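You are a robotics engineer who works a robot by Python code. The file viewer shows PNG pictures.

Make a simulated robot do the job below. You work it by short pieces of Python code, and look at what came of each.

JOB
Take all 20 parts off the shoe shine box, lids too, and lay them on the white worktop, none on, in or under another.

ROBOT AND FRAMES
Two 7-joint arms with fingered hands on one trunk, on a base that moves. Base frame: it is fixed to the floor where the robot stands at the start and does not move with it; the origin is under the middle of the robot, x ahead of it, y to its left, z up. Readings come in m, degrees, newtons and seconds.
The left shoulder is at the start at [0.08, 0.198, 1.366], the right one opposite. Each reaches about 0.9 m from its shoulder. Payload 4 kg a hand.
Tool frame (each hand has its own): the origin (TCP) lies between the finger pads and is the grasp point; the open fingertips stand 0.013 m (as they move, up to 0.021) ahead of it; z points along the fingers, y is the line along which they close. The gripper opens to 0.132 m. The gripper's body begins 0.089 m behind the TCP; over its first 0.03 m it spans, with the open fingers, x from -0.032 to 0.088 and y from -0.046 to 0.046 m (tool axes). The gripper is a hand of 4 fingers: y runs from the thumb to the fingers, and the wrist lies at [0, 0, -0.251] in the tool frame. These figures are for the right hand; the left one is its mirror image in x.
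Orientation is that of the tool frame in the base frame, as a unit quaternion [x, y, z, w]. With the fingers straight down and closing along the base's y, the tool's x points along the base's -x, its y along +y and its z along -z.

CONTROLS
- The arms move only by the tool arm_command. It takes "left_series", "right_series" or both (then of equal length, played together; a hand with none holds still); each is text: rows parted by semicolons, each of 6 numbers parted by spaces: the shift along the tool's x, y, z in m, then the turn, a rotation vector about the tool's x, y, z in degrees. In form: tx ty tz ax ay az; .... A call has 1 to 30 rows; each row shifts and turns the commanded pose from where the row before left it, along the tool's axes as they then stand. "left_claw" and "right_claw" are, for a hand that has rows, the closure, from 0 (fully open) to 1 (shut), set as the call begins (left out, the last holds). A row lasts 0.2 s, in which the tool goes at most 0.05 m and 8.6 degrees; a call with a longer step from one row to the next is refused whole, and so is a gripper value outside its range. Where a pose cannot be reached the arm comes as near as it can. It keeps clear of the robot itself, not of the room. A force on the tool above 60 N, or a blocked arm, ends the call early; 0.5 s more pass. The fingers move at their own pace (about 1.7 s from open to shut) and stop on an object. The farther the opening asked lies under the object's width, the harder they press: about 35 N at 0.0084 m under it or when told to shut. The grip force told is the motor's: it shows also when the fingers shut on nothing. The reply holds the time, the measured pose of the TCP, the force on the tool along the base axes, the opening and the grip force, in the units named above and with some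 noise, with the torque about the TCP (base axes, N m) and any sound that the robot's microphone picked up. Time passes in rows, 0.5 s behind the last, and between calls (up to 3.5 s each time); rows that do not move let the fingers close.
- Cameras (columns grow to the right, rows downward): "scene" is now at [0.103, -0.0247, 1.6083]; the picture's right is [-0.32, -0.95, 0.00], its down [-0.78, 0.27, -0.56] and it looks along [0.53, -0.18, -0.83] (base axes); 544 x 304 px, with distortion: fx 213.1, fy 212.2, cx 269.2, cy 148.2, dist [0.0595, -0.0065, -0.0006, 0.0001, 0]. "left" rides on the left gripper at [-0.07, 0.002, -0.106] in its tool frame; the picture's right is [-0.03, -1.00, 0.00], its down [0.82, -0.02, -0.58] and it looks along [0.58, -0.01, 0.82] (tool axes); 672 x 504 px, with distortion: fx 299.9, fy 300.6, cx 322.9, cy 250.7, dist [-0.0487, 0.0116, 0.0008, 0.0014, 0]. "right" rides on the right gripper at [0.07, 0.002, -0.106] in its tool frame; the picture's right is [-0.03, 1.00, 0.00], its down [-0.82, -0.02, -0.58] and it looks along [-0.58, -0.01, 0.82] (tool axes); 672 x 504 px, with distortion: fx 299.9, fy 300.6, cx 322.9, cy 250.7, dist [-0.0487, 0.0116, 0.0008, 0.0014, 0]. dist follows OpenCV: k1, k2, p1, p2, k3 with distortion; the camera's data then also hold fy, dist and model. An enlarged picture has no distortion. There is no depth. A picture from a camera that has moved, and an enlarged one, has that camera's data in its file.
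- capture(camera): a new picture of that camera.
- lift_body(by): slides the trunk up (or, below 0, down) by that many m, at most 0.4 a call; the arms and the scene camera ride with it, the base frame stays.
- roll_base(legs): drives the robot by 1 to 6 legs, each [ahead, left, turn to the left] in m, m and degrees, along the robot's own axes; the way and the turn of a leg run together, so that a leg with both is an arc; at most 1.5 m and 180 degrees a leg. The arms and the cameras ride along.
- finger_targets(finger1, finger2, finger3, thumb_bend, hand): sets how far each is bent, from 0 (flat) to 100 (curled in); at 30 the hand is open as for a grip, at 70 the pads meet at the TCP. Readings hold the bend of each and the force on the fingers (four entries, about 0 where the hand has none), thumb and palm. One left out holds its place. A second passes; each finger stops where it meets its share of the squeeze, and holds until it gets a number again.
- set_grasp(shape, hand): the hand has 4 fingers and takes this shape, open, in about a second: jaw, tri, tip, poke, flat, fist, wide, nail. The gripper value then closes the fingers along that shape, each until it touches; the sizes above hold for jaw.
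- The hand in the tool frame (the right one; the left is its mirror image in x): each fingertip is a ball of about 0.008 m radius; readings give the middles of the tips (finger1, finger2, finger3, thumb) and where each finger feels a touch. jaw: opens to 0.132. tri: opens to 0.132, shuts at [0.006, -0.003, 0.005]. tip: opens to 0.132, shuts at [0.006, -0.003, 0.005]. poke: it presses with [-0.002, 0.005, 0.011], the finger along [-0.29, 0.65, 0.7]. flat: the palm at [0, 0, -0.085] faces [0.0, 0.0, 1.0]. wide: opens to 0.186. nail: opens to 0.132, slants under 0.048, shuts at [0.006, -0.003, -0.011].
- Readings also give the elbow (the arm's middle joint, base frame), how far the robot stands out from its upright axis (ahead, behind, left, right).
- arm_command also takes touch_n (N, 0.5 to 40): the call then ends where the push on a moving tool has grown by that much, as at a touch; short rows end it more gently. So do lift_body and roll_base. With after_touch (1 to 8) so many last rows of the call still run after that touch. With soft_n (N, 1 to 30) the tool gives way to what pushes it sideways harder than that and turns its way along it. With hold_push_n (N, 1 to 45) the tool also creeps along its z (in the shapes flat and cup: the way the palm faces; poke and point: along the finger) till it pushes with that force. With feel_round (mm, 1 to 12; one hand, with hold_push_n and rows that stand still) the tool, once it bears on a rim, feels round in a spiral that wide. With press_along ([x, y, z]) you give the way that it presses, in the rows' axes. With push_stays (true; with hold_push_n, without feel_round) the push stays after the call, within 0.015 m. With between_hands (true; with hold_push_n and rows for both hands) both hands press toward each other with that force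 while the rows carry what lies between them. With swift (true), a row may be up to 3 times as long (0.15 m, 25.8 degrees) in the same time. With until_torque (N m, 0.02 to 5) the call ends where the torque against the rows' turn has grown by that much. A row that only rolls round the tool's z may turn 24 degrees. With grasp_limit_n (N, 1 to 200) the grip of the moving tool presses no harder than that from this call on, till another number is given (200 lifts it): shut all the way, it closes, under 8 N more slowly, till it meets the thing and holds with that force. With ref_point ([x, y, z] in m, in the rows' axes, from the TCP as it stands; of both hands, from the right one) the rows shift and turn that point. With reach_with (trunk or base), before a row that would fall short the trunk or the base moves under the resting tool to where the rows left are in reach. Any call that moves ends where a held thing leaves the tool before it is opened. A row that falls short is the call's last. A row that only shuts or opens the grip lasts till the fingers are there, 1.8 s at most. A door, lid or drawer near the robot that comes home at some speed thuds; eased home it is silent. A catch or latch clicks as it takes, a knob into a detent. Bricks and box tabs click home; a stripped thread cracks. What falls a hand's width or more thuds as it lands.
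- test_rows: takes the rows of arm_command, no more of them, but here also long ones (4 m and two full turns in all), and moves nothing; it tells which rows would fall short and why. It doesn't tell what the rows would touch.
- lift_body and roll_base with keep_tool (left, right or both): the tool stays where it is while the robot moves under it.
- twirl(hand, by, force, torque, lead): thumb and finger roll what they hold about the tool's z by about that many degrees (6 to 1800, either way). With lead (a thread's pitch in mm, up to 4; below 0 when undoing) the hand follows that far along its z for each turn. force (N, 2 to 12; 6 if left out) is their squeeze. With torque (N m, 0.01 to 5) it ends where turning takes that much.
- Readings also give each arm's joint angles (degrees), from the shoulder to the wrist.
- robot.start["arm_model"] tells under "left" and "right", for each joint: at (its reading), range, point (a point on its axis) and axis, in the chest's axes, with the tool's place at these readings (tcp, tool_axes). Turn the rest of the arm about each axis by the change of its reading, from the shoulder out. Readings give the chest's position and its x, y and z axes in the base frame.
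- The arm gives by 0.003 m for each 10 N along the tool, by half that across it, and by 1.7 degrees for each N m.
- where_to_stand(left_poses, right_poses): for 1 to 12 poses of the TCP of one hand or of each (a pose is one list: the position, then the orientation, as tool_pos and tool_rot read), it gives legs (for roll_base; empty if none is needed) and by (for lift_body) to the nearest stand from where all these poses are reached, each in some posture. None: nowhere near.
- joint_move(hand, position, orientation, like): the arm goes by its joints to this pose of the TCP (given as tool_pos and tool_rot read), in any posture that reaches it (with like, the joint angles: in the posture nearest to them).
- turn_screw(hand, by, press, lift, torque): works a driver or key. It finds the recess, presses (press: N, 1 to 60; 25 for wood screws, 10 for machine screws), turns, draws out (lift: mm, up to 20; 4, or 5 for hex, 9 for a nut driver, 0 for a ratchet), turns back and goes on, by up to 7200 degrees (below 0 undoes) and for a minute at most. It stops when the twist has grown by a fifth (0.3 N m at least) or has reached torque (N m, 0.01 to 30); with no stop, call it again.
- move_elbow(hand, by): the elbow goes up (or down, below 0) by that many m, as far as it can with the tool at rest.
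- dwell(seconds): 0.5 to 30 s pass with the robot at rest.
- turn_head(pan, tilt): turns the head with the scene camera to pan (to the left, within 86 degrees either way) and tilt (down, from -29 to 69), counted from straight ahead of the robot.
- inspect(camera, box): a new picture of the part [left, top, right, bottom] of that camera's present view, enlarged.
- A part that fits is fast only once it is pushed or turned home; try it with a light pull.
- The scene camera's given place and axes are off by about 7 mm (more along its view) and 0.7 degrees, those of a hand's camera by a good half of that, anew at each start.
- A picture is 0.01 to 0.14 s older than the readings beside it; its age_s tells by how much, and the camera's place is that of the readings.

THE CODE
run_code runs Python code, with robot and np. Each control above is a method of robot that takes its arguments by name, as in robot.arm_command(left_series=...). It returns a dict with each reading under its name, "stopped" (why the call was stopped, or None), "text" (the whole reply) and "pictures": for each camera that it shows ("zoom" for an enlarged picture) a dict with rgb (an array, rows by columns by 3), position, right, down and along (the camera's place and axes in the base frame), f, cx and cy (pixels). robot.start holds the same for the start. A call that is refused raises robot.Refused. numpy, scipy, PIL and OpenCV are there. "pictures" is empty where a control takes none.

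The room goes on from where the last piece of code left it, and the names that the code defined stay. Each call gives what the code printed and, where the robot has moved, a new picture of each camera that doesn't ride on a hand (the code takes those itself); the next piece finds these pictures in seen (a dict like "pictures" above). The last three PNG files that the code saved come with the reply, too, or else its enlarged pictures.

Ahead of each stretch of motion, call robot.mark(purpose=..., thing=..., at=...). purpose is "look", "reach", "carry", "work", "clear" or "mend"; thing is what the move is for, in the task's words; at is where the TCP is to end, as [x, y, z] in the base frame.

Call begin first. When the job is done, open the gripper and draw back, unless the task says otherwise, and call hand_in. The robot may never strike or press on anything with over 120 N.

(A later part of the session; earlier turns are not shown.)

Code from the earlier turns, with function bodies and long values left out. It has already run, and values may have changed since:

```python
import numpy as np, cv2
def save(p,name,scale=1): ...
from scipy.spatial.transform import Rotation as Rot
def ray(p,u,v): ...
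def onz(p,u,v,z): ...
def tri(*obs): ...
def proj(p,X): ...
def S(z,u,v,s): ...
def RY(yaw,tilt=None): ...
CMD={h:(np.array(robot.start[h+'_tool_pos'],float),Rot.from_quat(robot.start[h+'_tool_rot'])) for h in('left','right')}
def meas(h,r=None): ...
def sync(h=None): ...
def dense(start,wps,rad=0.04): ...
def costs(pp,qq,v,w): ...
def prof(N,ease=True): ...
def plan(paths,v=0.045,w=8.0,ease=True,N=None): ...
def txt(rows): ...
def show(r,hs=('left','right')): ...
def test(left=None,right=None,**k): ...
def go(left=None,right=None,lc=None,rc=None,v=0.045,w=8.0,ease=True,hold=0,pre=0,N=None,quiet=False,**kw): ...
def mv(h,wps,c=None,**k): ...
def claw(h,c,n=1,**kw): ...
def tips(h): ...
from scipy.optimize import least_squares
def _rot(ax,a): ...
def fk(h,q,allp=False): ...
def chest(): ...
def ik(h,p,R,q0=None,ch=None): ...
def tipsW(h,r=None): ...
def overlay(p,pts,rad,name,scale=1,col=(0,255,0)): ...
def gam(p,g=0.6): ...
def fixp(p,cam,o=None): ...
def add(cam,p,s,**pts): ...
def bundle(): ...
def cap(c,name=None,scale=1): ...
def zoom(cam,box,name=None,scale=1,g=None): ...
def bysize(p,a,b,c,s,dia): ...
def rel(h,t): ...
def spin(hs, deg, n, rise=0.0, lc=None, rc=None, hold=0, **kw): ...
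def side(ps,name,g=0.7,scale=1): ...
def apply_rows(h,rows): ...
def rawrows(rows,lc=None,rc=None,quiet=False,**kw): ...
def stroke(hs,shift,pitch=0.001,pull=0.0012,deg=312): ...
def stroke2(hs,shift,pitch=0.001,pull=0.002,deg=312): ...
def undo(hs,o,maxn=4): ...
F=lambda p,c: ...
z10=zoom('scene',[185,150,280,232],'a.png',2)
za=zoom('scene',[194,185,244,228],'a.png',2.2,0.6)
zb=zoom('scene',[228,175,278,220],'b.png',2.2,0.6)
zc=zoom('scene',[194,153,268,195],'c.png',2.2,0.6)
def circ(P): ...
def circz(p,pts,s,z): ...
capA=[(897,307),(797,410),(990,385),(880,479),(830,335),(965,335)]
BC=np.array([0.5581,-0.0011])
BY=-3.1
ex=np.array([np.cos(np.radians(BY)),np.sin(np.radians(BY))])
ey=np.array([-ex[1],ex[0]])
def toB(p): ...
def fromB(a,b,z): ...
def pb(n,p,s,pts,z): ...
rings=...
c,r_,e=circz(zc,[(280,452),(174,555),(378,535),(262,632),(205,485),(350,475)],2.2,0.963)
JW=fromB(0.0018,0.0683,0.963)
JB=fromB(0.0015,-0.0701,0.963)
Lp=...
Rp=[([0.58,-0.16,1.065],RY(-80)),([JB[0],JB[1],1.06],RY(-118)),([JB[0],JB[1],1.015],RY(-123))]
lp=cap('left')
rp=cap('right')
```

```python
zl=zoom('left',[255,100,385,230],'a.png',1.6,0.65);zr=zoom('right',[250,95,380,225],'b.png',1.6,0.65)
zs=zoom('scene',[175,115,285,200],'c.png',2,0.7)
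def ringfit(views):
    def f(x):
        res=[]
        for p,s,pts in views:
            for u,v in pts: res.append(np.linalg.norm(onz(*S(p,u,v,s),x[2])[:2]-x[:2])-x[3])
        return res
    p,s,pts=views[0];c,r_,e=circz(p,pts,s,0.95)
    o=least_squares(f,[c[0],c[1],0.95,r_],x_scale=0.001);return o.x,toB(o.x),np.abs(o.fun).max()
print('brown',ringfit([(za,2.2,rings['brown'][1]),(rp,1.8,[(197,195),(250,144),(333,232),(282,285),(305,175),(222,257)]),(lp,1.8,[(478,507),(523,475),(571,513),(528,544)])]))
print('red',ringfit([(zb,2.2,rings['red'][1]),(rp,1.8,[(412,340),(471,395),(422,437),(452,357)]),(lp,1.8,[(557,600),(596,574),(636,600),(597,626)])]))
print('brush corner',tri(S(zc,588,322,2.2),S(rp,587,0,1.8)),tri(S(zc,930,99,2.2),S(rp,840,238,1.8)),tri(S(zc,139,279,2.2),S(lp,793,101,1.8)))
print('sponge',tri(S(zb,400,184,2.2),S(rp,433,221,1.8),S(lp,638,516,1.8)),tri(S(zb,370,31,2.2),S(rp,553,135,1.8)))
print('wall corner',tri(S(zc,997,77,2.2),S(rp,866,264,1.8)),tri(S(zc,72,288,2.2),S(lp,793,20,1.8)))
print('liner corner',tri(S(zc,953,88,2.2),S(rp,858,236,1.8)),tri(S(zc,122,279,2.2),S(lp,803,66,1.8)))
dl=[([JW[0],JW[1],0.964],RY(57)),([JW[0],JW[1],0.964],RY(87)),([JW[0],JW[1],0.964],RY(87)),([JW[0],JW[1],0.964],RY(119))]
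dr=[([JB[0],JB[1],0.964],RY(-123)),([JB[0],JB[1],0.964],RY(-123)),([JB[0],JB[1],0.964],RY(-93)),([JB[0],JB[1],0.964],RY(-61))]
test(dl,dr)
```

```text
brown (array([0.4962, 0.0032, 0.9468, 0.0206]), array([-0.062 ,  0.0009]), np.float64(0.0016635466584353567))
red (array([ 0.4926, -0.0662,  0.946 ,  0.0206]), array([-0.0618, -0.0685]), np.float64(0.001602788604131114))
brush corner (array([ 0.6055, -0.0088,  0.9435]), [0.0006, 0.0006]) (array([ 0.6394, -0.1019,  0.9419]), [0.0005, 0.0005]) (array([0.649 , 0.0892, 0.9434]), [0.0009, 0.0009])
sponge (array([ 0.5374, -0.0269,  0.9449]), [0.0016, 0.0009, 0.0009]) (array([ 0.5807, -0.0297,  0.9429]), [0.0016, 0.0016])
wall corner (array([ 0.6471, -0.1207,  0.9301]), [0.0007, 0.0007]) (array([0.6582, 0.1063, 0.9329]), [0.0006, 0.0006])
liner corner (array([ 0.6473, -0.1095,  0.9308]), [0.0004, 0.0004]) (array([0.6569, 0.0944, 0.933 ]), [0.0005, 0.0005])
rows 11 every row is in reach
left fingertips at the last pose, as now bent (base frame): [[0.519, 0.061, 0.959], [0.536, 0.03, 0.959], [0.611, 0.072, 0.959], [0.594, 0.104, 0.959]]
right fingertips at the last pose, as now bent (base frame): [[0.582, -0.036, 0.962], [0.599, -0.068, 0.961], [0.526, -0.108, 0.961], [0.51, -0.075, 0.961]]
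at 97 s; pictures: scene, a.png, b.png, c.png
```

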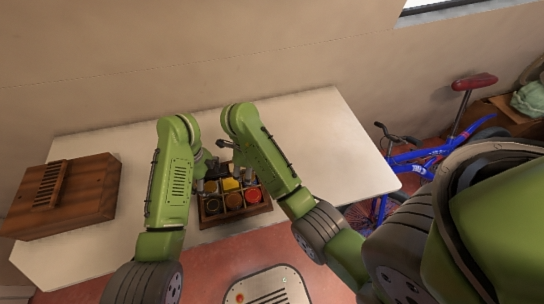

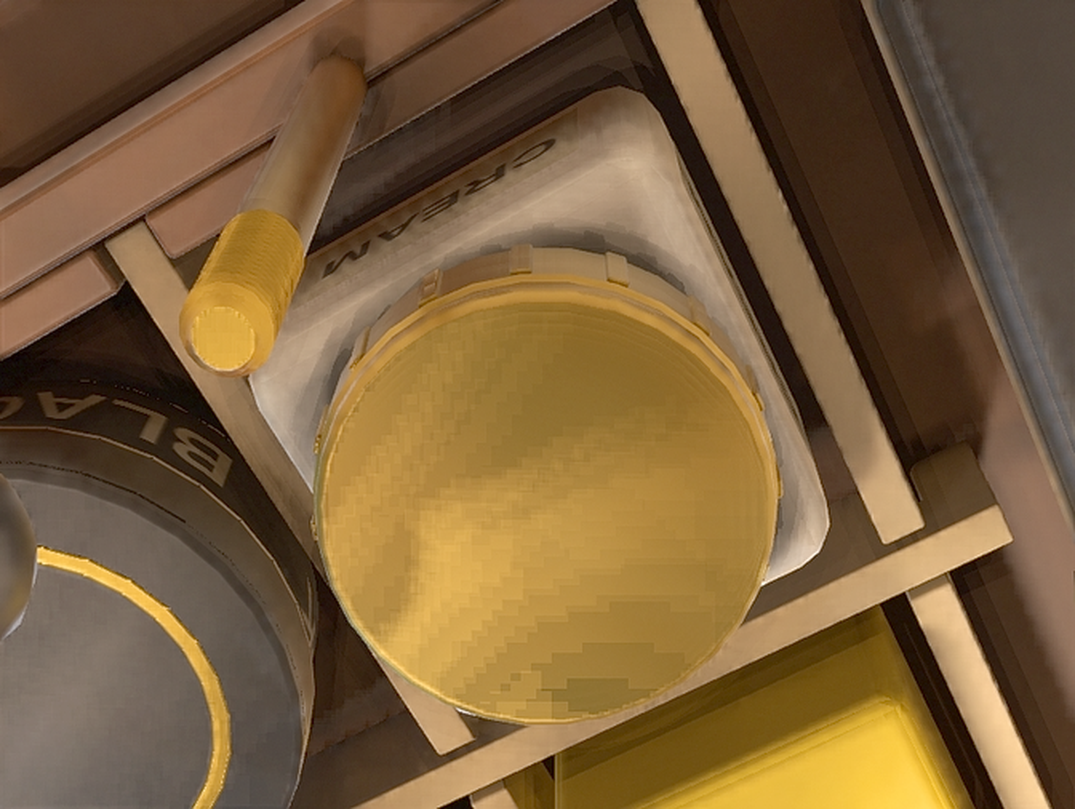

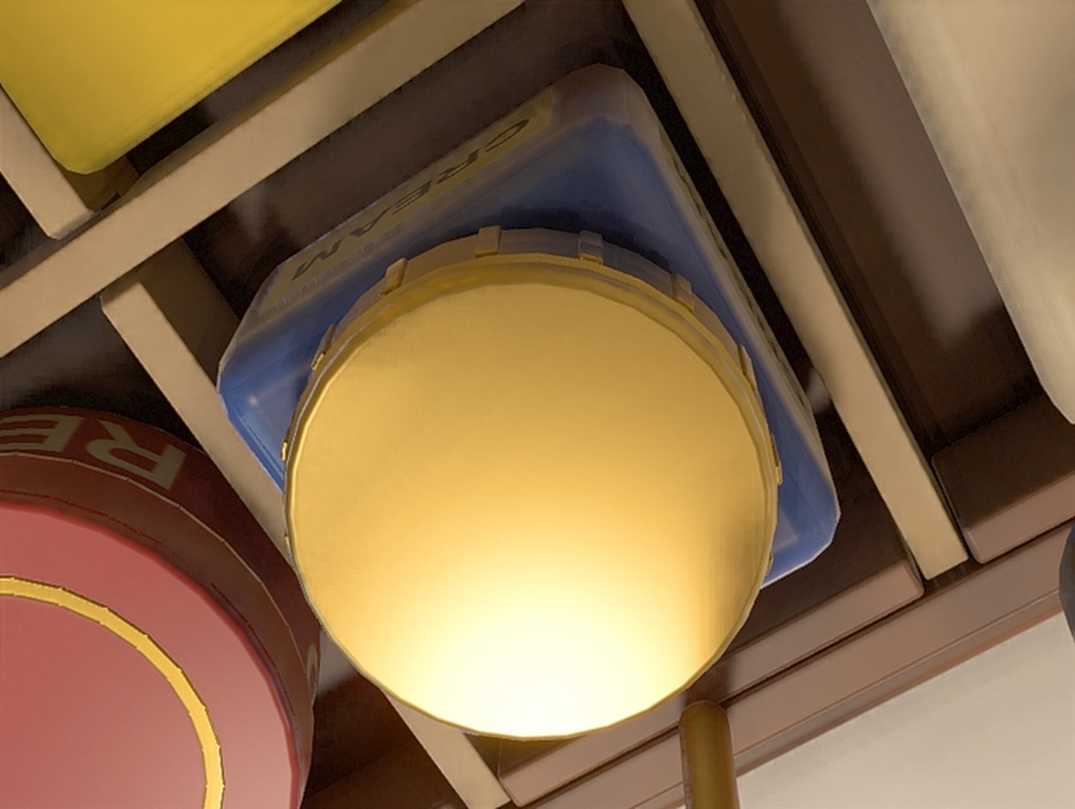

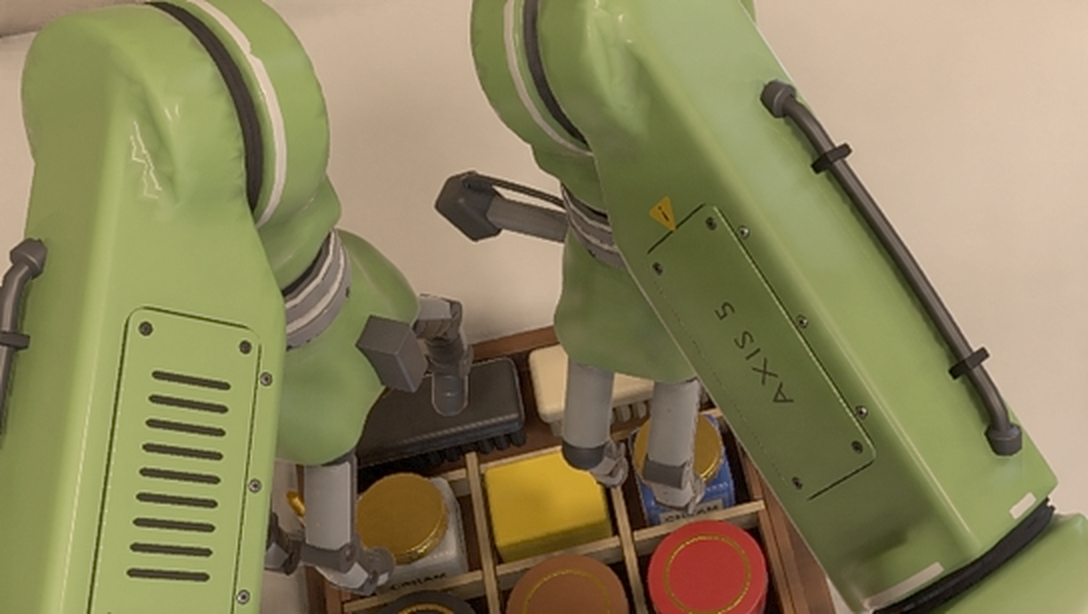

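```python
w=ringfit([(zc,2.2,[(280,453),(175,555),(373,535),(265,630),(205,486),(348,476)]),(zl,1.6,[(324,510),(545,303),(772,510),(548,718),(383,368),(712,368)])]);print(w)
b=ringfit([(zc,2.2,[(897,308),(798,405),(987,385),(890,477),(830,335),(963,336)]),(zr,1.6,[(291,500),(530,281),(768,505),(530,737),(358,346),(702,350)])]);print(b)
print('cap rib height', [onz(*S(zr,u,v,1.6),z)[:2]-b[0][:2] for (u,v,z) in ((490,254,b[0][2]-0.0015),(490,227,b[0][2]-0.008),(490,227,b[0][2]-0.010),(490,227,b[0][2]-0.012))])
print('rodL',tri(S(zl,223,338,1.6),S(zc,37,501,2.2)),'rodR',tri(S(rp,629,514,1.8),S(zc,1050,260,2.2)))
print('xdiv',tri(S(zl,998,506,1.6),S(zc,422,408,2.2)),tri(S(rp,611,115,1.8),S(zc,714,339,2.2)))
```

```text
(array([0.5641, 0.0678, 0.9624, 0.021 ]), array([0.0023, 0.0691]), np.float64(0.0009743665174543545))
(array([ 0.5563, -0.0705,  0.962 ,  0.0212]), array([ 0.002 , -0.0694]), np.float64(0.000730741853400458))
cap rib height [array([0.0102, 0.0211]), array([0.0103, 0.0217]), array([0.0099, 0.0214]), array([0.0095, 0.0211])]
rodL (array([0.5639, 0.106 , 1.0104]), [0.0004, 0.0004]) rodR (array([ 0.5521, -0.1083,  1.0105]), [0.0003, 0.0003])
xdiv (array([0.601 , 0.0332, 0.9325]), [0.0008, 0.0008]) (array([ 0.5971, -0.0351,  0.9332]), [0.0013, 0.0013])
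at 97 s; pictures: none, as the robot has not moved
```

```python
JW=np.array([0.5641,0.0678,0.963]);JB=np.array([0.5563,-0.0705,0.963])
sync()
r=go([(JW,RY(57))],[(JB,RY(-123))],lc=0.6,rc=0.6,v=0.02,touch_n=6,hold=1)
robot.mark(purpose='work',thing='unscrew caps of both cream jars',at=[float(x) for x in JW])
r=rawrows({'left':np.zeros((1,6)),'right':np.zeros((1,6))},1.0,1.0,grasp_limit_n=30)
zl0=zoom('left',[230,140,420,310]);zr0=zoom('right',[220,140,410,310])
side([zl0,zr0],'a.png')
```

```text
left t 100.0 pos [0.5648 0.0672 0.9624] ypr [56.9 -0.2  0.3] F [0.1, -0.1, -1.1] M [0.01, -0.03, -0.01] w 0.054 gf 0.0 ff [0.1, 0.0, 0.1, 0.1, 0.0, 0.1] err [ 0.7 -0.6 -0.6]
right t 100.0 pos [ 0.5568 -0.07    0.9625] ypr [-123.3   -0.3    0.2] F [0.5, -0.6, 0.8] M [0.01, -0.01, 0.01] w 0.0525 gf 0.0 ff [0.0, 0.0, 0.0, 0.0, 0.1, 0.0] err [ 0.5  0.5 -0.5]
  > left joints allow a turn about the tool's z of: [120.0, -250.0]
  > right joints allow a turn about the tool's z of: [0.0, -360.0]
left t 102.0 pos [0.5646 0.0672 0.9626] ypr [56.9 -0.2  0.4] F [-1.6, 0.2, -0.5] M [0.06, 0.06, -0.02] w 0.0251 gf 20.6 ff [22.8, 21.2, 19.2, 0.0, 18.5, 0.1] err [ 0.5 -0.6 -0.4]
right t 102.0 pos [ 0.5567 -0.0701  0.9626] ypr [-123.3   -0.3    0.2] F [0.0, -0.4, 0.3] M [-0.04, 0.0, -0.01] w 0.0218 gf 20.5 ff [24.3, 21.7, 20.8, 0.0, 18.1, 0.0] err [ 0.4  0.4 -0.4]
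  > left_mean force: [-0.18, 0.06, -0.13]
  > left_touch: [[-0.0137, 0.0213, 0.0127], [0.0139, 0.0177, 0.0108], [0.0144, -0.0167, 0.0116], [-0.0166, -0.0141, 0.0039]]
  > right_mean force: [0.0, -0.06, 0.08]
  > right_touch: [[0.0139, 0.0192, 0.0108], [-0.0138, 0.0186, 0.0142], [-0.014, -0.0173, 0.0127], [0.0162, -0.0172, 0.0095]]
  > left joints allow a turn about the tool's z of: [120.0, -250.0]
  > right joints allow a turn about the tool's z of: [0.0, -360.0]
at 102 s; pictures: scene, a.png
```

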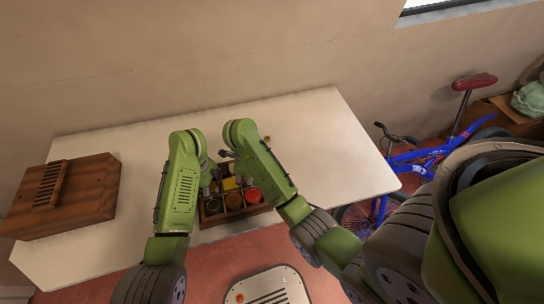

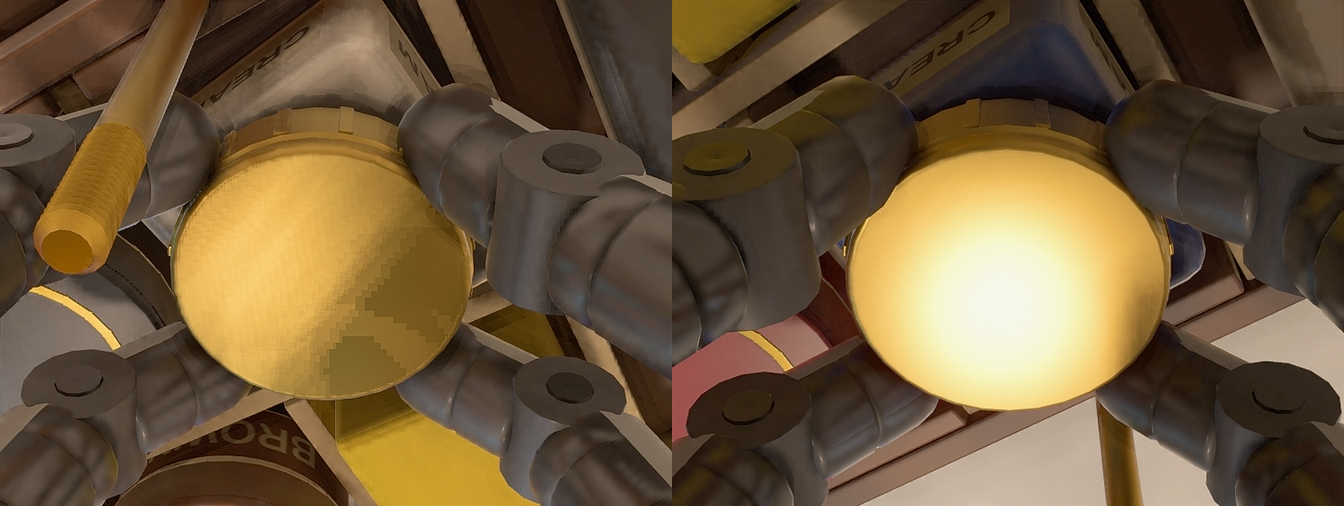

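```python
tips('left');tips('right')
r=spin(['left'],30,4,0.0002,hold=2,until_torque=1.2)
zl1=zoom('left',[230,140,420,310]);zr1=zoom('right',[220,140,410,310])
side([zl1,zr1],'a.png');print(r['right_moment'],r['right_mean force'])
```

```text
left tip w 0.0251 [[-0.0179, 0.0223, 0.0045], [0.0183, 0.0199, 0.0056], [0.0184, -0.0191, 0.006], [-0.0208, -0.0166, 0.0038]] [61.0, 64.0, 64.0, 63.0]
right tip w 0.0218 [[0.0175, 0.0209, 0.0051], [-0.0183, 0.0195, 0.0055], [-0.0178, -0.0178, 0.0065], [0.0201, -0.017, 0.0048]] [62.0, 62.0, 64.0, 63.0]
left t 104.0 pos [0.5658 0.0649 0.9639] ypr [84.9  0.1 -0.8] F [0.2, -2.1, 5.1] M [-0.22, -0.25, -1.05] w 0.0229 gf 30.3 ff [91.2, 33.1, 62.7, 0.0, 44.2, 0.0] err [ 1.7 -2.9  0.7]
  > left_mean force: [1.46, -1.78, 2.76]
  > left_touch: [[-0.0174, 0.0165, 0.0042], [0.0168, 0.0079, 0.003], [0.0144, -0.0153, 0.0113], [-0.0178, -0.0177, 0.0073]]
  > right_mean force: [0.0, 0.2, 0.02]
  > right_touch: [[0.0142, 0.0198, 0.0132], [-0.0143, 0.018, 0.0139], [-0.0144, -0.0169, 0.0139], [0.0162, -0.0175, 0.0114]]
  > left joints allow a turn about the tool's z of: [150.0, -220.0]
[-0.04, -0.03, 0.0] [0.0, 0.2, 0.02]
at 104 s; pictures: scene, a.png
```

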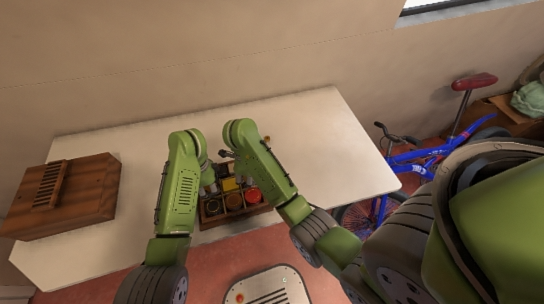

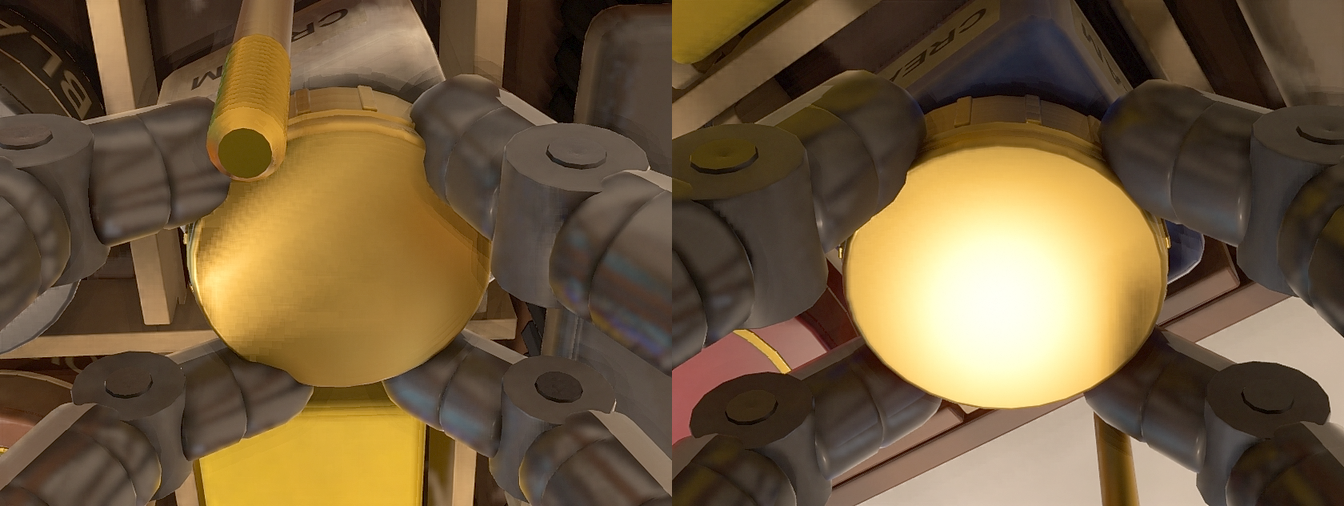

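```python
zl2=zoom('left',[255,125,395,230],'a.png',1.8,0.65)
zs=zoom('scene',[194,160,274,228],'b.png',2,0.6)
tips('left')
for u,v in ((520,272),(617,282),(430,300)):
    d=onz(*S(zl,u,v,1.6),0.9605)[:2]-JW[:2];print('rib before',np.degrees(np.arctan2(d[1],d[0])),np.linalg.norm(d))
```

```text
left tip w 0.0229 [[-0.0186, 0.0186, 0.0012], [0.0177, 0.0097, 0.0017], [0.0182, -0.0158, 0.004], [-0.0211, -0.0183, 0.0039]] [65.0, 70.0, 65.0, 63.0]
rib before 66.0041534977344 0.0229129449306962
rib before 44.54092653871058 0.022571004120165862
rib before 86.71834076067026 0.023023391197006225
at 104 s; pictures: a.png, b.png
```

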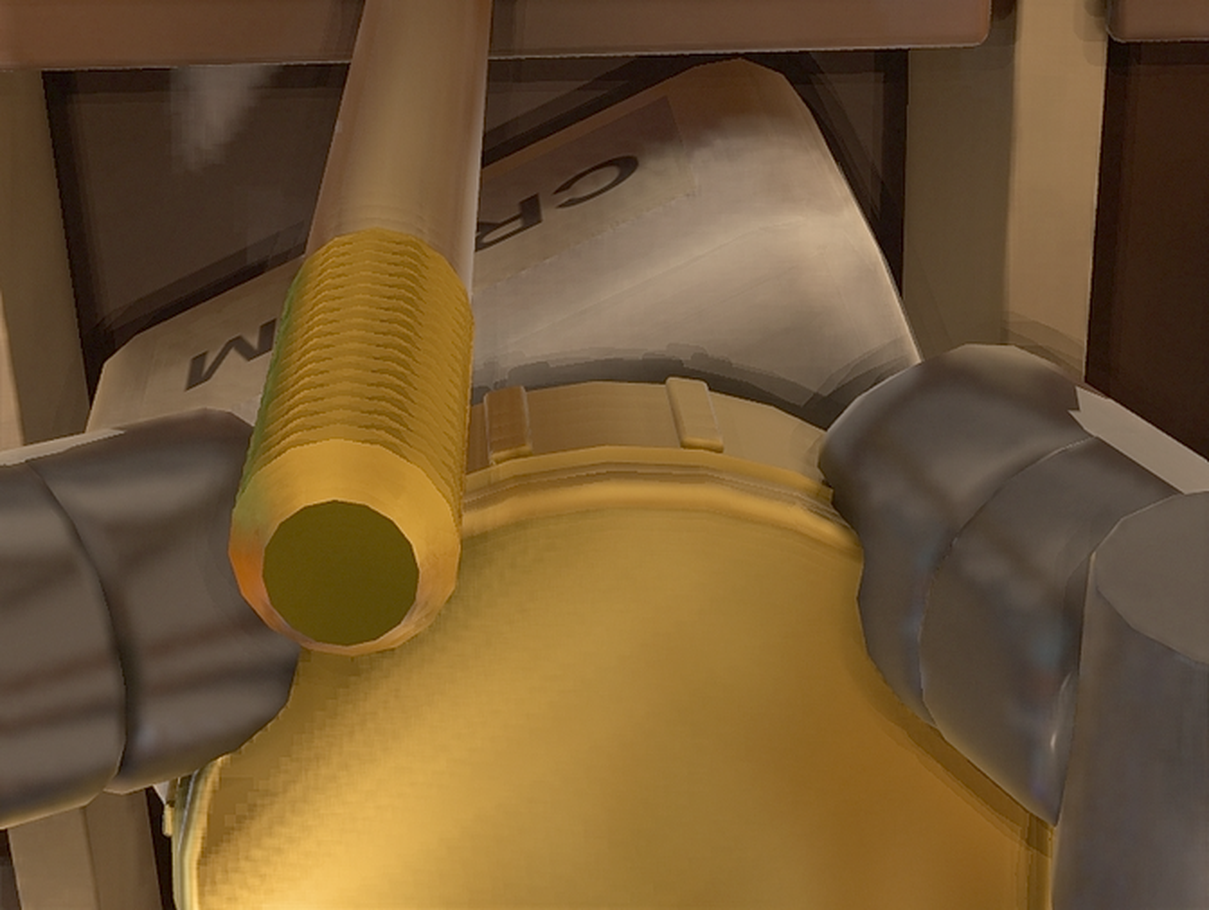

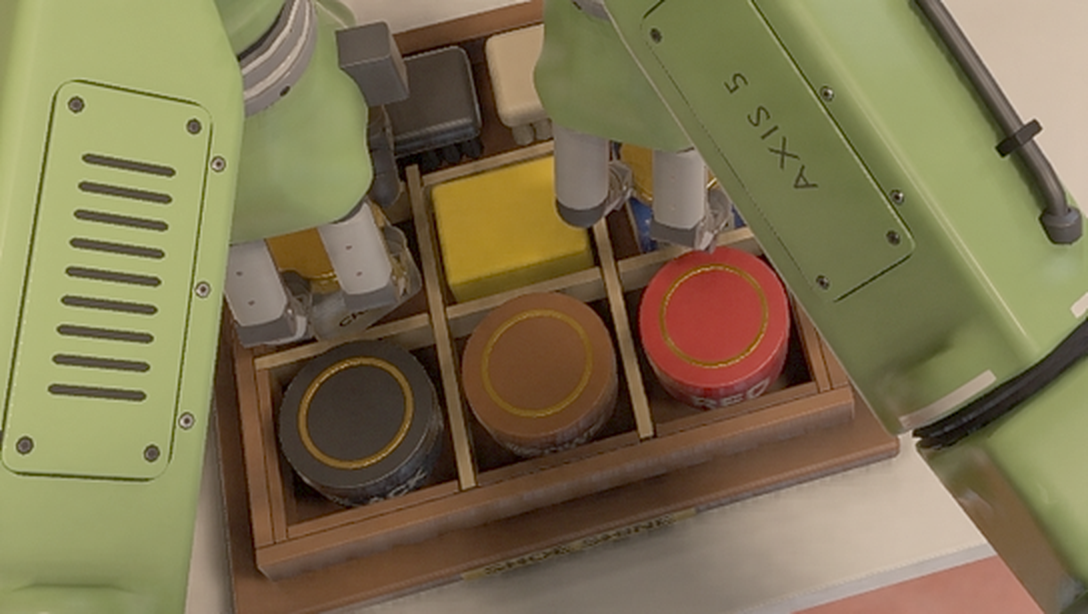

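```python
def ang(a,b): d=np.array(b)[:2]-np.array(a)[:2];return np.degrees(np.arctan2(d[1],d[0]))
c,r_,e=circz(zl1,[(194,270),(490,255),(340,386),(350,133),(215,325),(465,330)],1,0.962);print(c,r_,e)
for u,v in ((510,455),(702,446)):
    d=onz(*S(zl2,u,v,1.8),0.9605);print('rib now',ang(c,d),np.linalg.norm(d[:2]-c))
print('jar side now',ang(onz(*S(zl2,130,340,1.8),0.9145),onz(*S(zl2,700,66,1.8),0.9145)), ang(onz(*S(zl2,185,390,1.8),0.93),onz(*S(zl2,640,175,1.8),0.93)))
print('jar side before',ang(onz(*S(zl,310,255,1.6),0.9145),onz(*S(zl,595,92,1.6),0.9145)),ang(onz(*S(zl,312,282,1.6),0.93),onz(*S(zl,555,150,1.6),0.93)))
print(onz(*S(zs,896,437,2),0.9145),onz(*S(z10,852,445,2),0.9145))
```

```text
[0.5669 0.0658] 0.021298594468896676 0.00011311513577719201
rib now 98.98289556690064 0.024115065394662804
rib now 78.32850760623002 0.024147060421932643
jar side now 21.133896725087126 21.12761561946189
jar side before -3.1956772182406668 -4.161955249337156
[ 0.4344 -0.1227  0.9145] [ 0.4331 -0.1223  0.9145]
at 104 s; pictures: none, as the robot has not moved
```

```python
JW=np.array([0.5660,0.0662,0.9648]);JB=np.array([0.5563,-0.0705,0.9648])
r=go([(JW,RY(56))],[(JB,RY(-123))],lc=0.66,rc=0.66,pre=2,quiet=True)
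r=rawrows({'left':np.zeros((1,6)),'right':np.zeros((1,6))},1.0,1.0,grasp_limit_n=15)
tips('left');tips('right')
zl0=zoom('left',[230,140,420,310]);zr0=zoom('right',[220,140,410,310])
r=spin(['left','right'],32,4,0.0002,hold=2,until_torque=1.2)
zl1=zoom('left',[230,140,420,310]);zr1=zoom('right',[220,140,410,310])
side([zl0,zl1],'a.png');side([zr0,zr1],'b.png')
```

```text
left t 108.9 pos [0.566  0.0659 0.9624] ypr [56.2 -0.3 -0. ] F [0.5, 0.1, -0.2] M [-0.03, -0.01, 0.0] w 0.0268 gf 0.1 ff [0.1, 0.2, 0.0, 0.0, 0.0, 0.0] err [ 0.  -0.3 -2.4]
right t 108.9 pos [ 0.5553 -0.0701  0.9644] ypr [-123.3   -0.3    0.2] F [0.9, -0.2, -0.4] M [0.03, -0.03, 0.02] w 0.0273 gf 10.1 ff [6.0, 4.5, 6.4, 0.0, 4.1, 0.0] err [-1.   0.4 -0.4]
  > left_mean force: [-1.77, -0.11, 1.31]
  > right_mean force: [-0.1, -0.05, 0.13]
  > right_touch: [[0.0141, 0.0182, 0.0039], [-0.014, 0.0139, 0.0055], [-0.0148, -0.0144, 0.0032], [0.0152, -0.0166, 0.0035]]
  > left joints allow a turn about the tool's z of: [120.0, -250.0]
  > right joints allow a turn about the tool's z of: [0.0, -360.0]
left tip w 0.0268 [[-0.0185, 0.038, 0.0039], [0.0174, 0.024, 0.0048], [0.0182, -0.011, 0.0051], [-0.0182, -0.0186, 0.0057]] [52.0, 60.0, 68.0, 64.0]
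right tip w 0.0273 [[0.0181, 0.0207, 0.0044], [-0.0184, 0.0173, 0.0049], [-0.018, -0.0188, 0.0049], [0.0191, -0.0218, 0.0054]] [62.0, 64.0, 64.0, 61.0]
left t 110.3 pos [0.5658 0.0661 0.9632] ypr [87.6  0.1  0.4] F [-5.8, 1.6, 1.6] M [0.04, 0.27, -0.2] w 0.0224 gf 15.3 ff [8.2, 14.9, 6.0, 0.1, 19.2, 0.0] err [-0.2 -0.1 -1.8]
right t 110.3 pos [ 0.5571 -0.0688  0.9666] ypr [-91.5  -0.2   0.3] F [4.6, -0.9, 0.3] M [-0.06, -0.07, -0.19] w 0.0257 gf 15.1 ff [16.0, 14.8, 15.7, 0.0, 15.7, 0.0] err [0.8 1.7 1.6]
  > left_mean force: [-5.69, 1.73, 2.09]
  > left_touch: [[-0.0219, 0.0283, 0.0126], [0.0141, 0.024, 0.0141], [0.0147, 0.0091, 0.0014], [-0.0169, -0.0146, 0.0048]]
  > right_mean force: [4.31, -1.03, -0.09]
  > right_touch: [[0.0153, 0.0179, 0.0035], [-0.0152, 0.0119, 0.0026], [-0.0156, -0.0126, 0.0043], [0.0163, -0.0154, 0.004]]
  > left joints allow a turn about the tool's z of: [150.0, -220.0]
  > right joints allow a turn about the tool's z of: [40.0, -330.0]
at 110 s; pictures: scene, a.png, b.png
```

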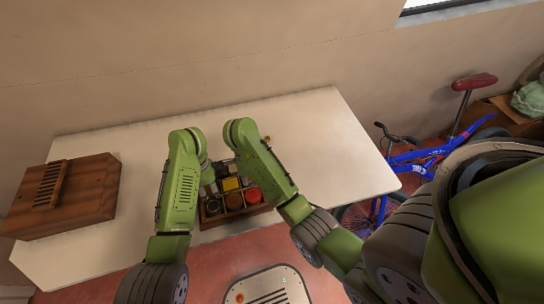

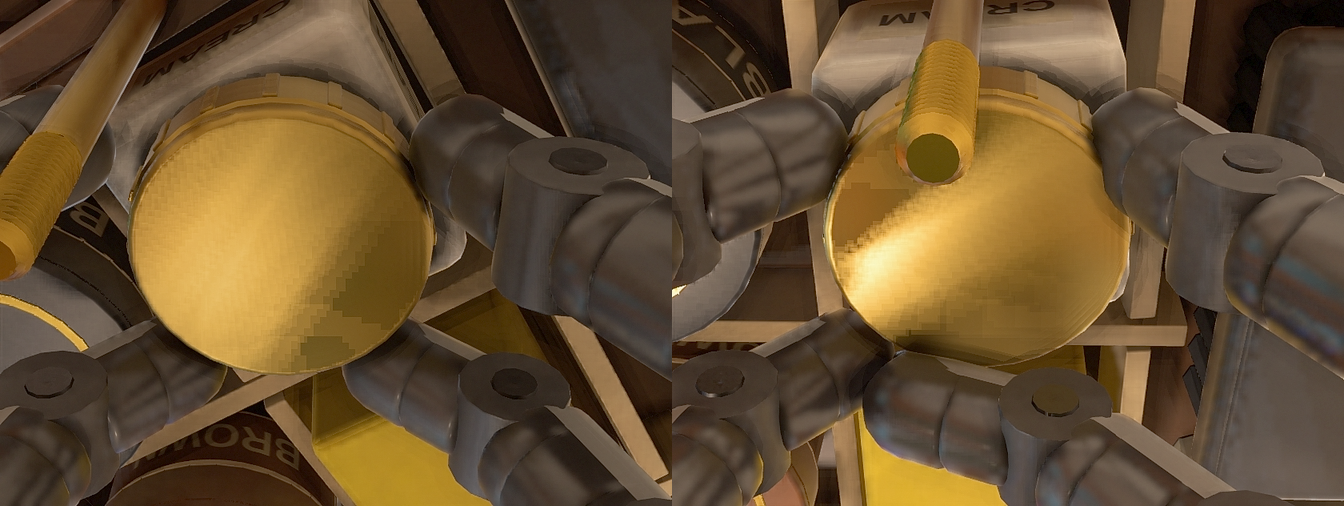

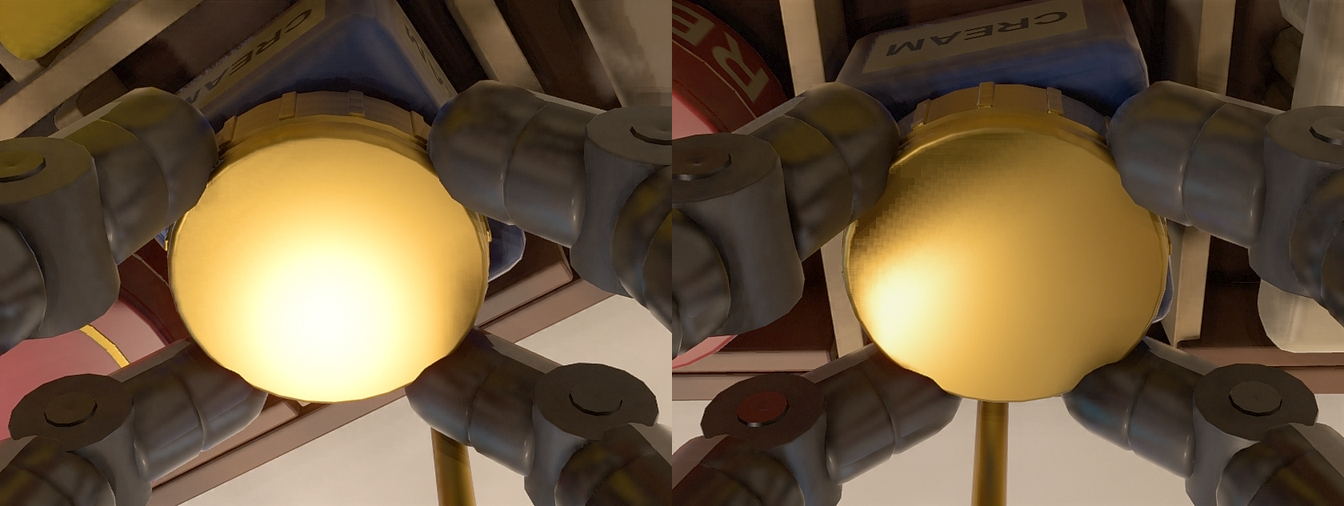

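```python
def circ_tool(h,p,pts,s,rad):
    best=min(((abs(circz(p,pts,s,z)[1]-rad),z) for z in np.arange(0.90,1.10,0.0002)))[1]
    c,r_,e=circz(p,pts,s,best);X=np.r_[c,best];tp,R=meas(h)
    print(h,'centre',X,'fit',round(e,4),'in tool',R.inv().apply(X-tp),'minus tcp',X-tp);return X-tp
zl2=zoom('left',[230,140,420,310],'a.png',1.5,0.7);zr2=zoom('right',[220,140,410,310],'b.png',1.5,0.7)
dL=circ_tool('left',zl1,[(160,235),(456,228),(305,117),(305,365),(200,150),(410,150)],1,0.0212)
dR=circ_tool('right',zr1,[(178,270),(492,268),(335,139),(335,400),(235,165),(425,160)],1,0.0212)
print(CMD['left'][0],CMD['right'][0])
```

```text
left centre [0.5611 0.0692 0.9584] fit 0.0006 in tool [-0.0029  0.0048  0.0048] minus tcp [-0.0047  0.0031 -0.0048]
right centre [ 0.5579 -0.0692  0.9624] fit 0.0004 in tool [-0.0003  0.0008  0.0042] minus tcp [ 0.0008 -0.0004 -0.0042]
[0.566  0.0662 0.965 ] [ 0.5563 -0.0705  0.965 ]
at 110 s; pictures: a.png, b.png
```

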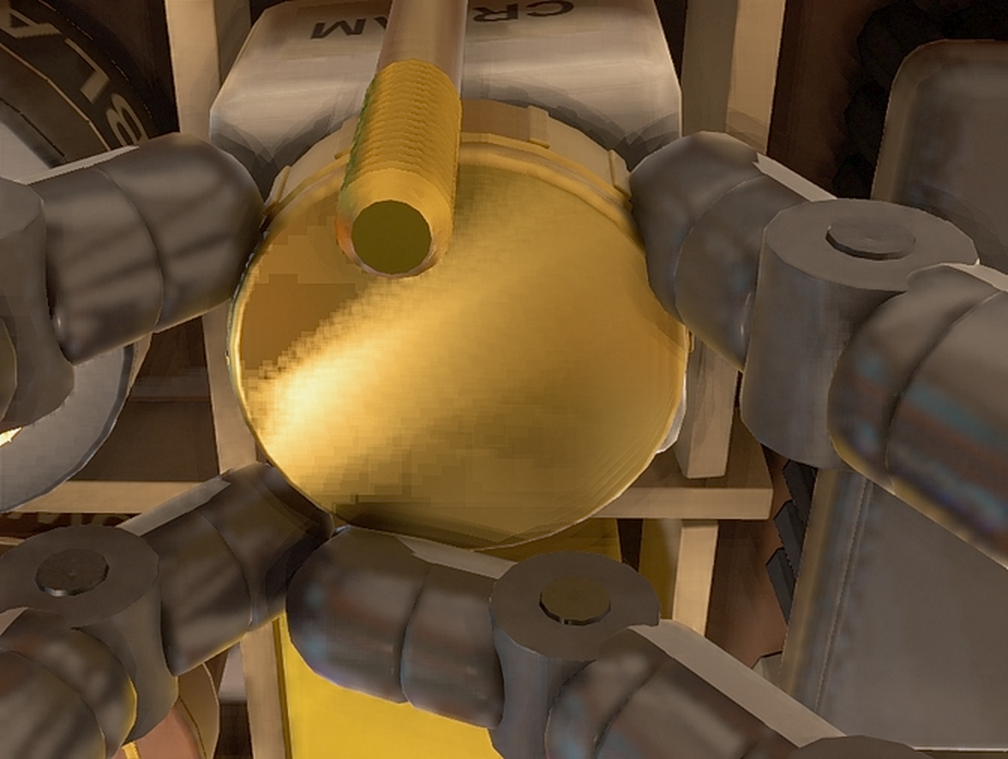

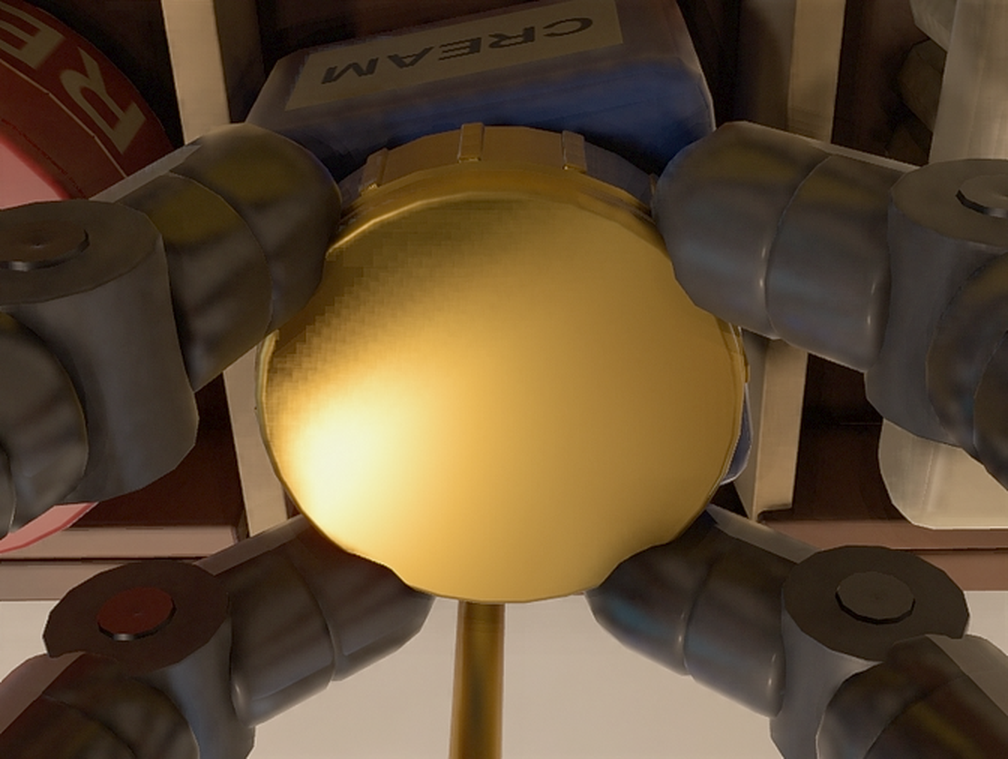

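```python
c,r_,e=circz(zl2,[(233,355),(685,350),(460,168),(465,548),(300,218),(620,218)],1.5,0.9622);print(c,r_,e,toB(c))
dL=np.r_[c,0]-np.r_[meas('left')[0][:2],0];print(dL)
n=3
r=rawrows({'left':np.zeros((n+2,6)),'right':np.vstack([np.tile([0,0,0,0,0,-31/n],(n,1)),np.zeros((2,6))])},0.6,None)
zl3=zoom('left',[230,140,420,310],'a.png',1.5,0.7);zr3=zoom('right',[220,140,410,310],'b.png',1.5,0.7)
```

```text
[0.5611 0.0718] 0.020832382255727196 0.0006049026684959852 [-0.001   0.0729]
[-0.0047  0.0057  0.    ]
left t 112.7 pos [0.5654 0.0661 0.9635] ypr [87.4  0.   1. ] F [-0.3, -0.7, -0.4] M [0.03, -0.01, 0.01] w 0.0551 gf 0.1 ff [0.0, 0.1, 0.0, 0.0, 0.1, 0.0] err [-0.6 -0.1 -1.5]
right t 112.7 pos [ 0.557  -0.0687  0.9668] ypr [-60.3  -0.4   0.4] F [2.9, -1.6, 0.1] M [-0.04, -0.09, -0.05] w 0.0258 gf 15.1 ff [15.1, 14.5, 17.8, 0.1, 14.8, 0.0] err [0.7 1.8 1.8]
  > left_mean force: [-0.26, -0.39, 0.28]
  > right_mean force: [3.66, -0.83, 0.07]
  > right_touch: [[0.0152, 0.0184, 0.004], [-0.0153, 0.0128, 0.0027], [-0.0153, -0.0117, 0.0031], [0.0172, -0.0161, 0.003]]
  > left joints allow a turn about the tool's z of: [150.0, -220.0]
  > right joints allow a turn about the tool's z of: [70.0, -300.0]
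at 113 s; pictures: scene, a.png, b.png
```

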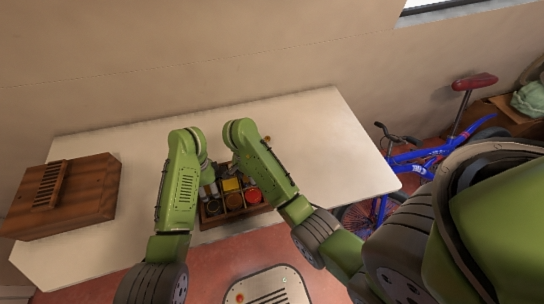

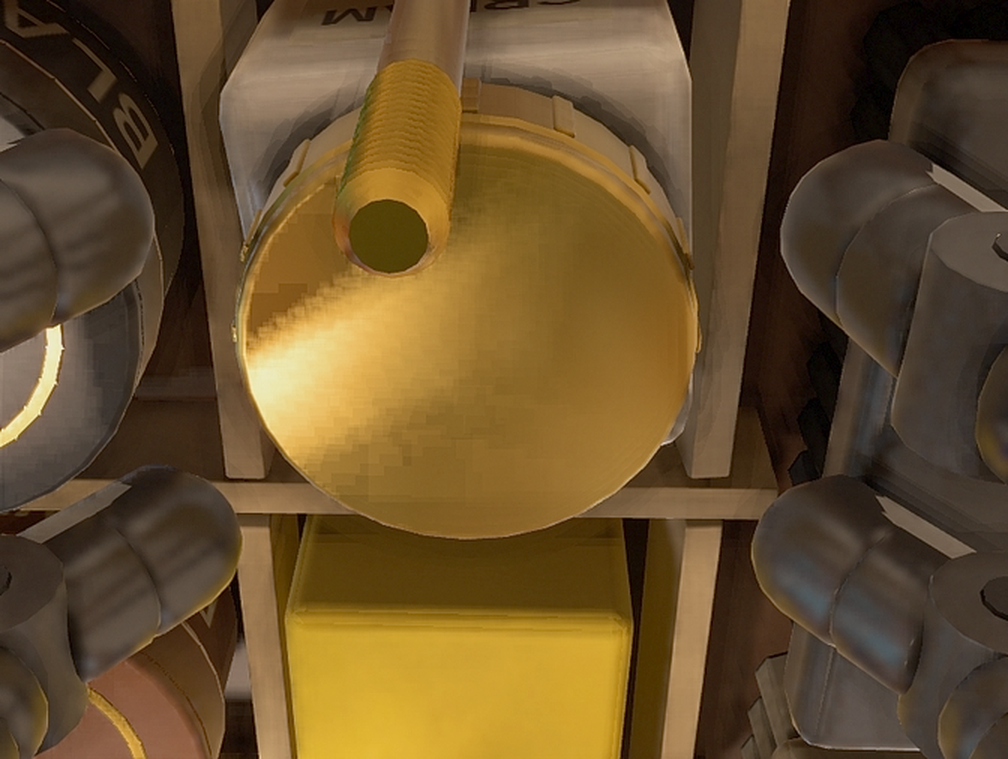

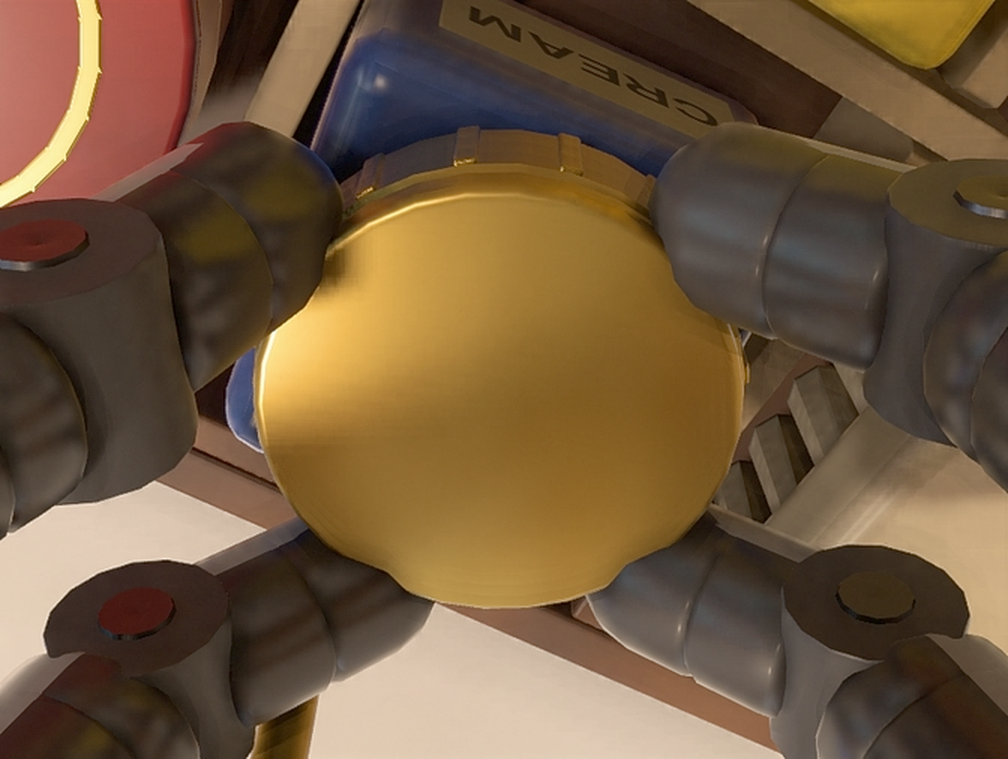

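```python
c,r_,e=circz(zl3,[(243,345),(692,340),(467,147),(470,538),(310,205),(625,205)],1.5,0.9622);print(c,r_,e,toB(c))
pL,RL=meas('left');CMD['left']=(CMD['left'][0]+[-0.0004,0,-0.0015],RL)
JW=np.r_[c,0.9652];JB=CMD['right'][0]+[0.0007,-0.0002,-0.0005]
Z1=np.zeros((1,6))
r=rawrows({'right':Z1},None,0.6,quiet=True)
r=go([(JW,RY(58))],[(JB,CMD['right'][1]*Rot.from_euler('z',63,degrees=True))],quiet=True)
def capstroke(hs,deg=63,shift=None,rise=0.0004):
    rows={}
    for h in hs:
        f=np.vstack([Z1,np.tile([0,0,-rise/4,0,0,-deg/4],(4,1)),Z1,Z1])
        rows[h]=f
    r=rawrows(rows,1.0,1.0,quiet=True)
    for h in hs: print(h,r['time'],r[h+'_tool_pos'],'F',r.get(h+'_mean force'),'M',r[h+'_moment'],r[h+'_finger forces'],r.get(h+'_touch'))
    return r
r=rawrows({'left':Z1,'right':Z1},1.0,1.0);tips('left')
zl3=zoom('left',[230,140,420,310]);zr3=zoom('right',[220,140,410,310]);side([zl3,zr3],'a.png')
```

```text
[0.5608 0.0729] 0.020898199088238156 0.00021370556319754222 [-0.0014  0.074 ]
left t 118.3 pos [0.5621 0.072  0.9651] ypr [58.4 -0.4 -0.9] F [-0.1, 0.8, -0.1] M [0.0, -0.01, 0.02] w 0.0272 gf 11.6 ff [1.6, 0.7, 1.8, 0.0, 0.5, 0.1] err [ 1.3 -0.9 -0.1]
right t 118.3 pos [ 0.557  -0.0697  0.9639] ypr [-123.1    0.     0.2] F [-0.1, 0.3, 0.5] M [-0.02, 0.01, 0.02] w 0.0264 gf 10.7 ff [2.9, 3.9, 1.9, 0.1, 4.0, 0.0] err [ 0.   1.  -0.6]
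  > left_mean force: [0.04, 0.2, 0.26]
  > left_touch: [[-0.0142, 0.0212, 0.0111], [0.0146, 0.0143, 0.0049], [0.0125, -0.0156, 0.0048], [-0.0152, -0.0176, 0.0042]]
  > right_mean force: [-0.1, -0.05, 0.11]
  > right_touch: [[0.0152, 0.0148, 0.0051], [-0.0138, 0.0176, 0.0127], [-0.0155, -0.0181, 0.005], [0.0152, -0.0178, 0.0049]]
  > left joints allow a turn about the tool's z of: [120.0, -250.0]
  > right joints allow a turn about the tool's z of: [0.0, -360.0]
left tip w 0.0272 [[-0.0176, 0.0243, 0.0064], [0.0178, 0.0207, 0.0056], [0.0177, -0.0193, 0.0067], [-0.0185, -0.0225, 0.0051]] [60.0, 63.0, 63.0, 61.0]
at 118 s; pictures: scene, a.png
```

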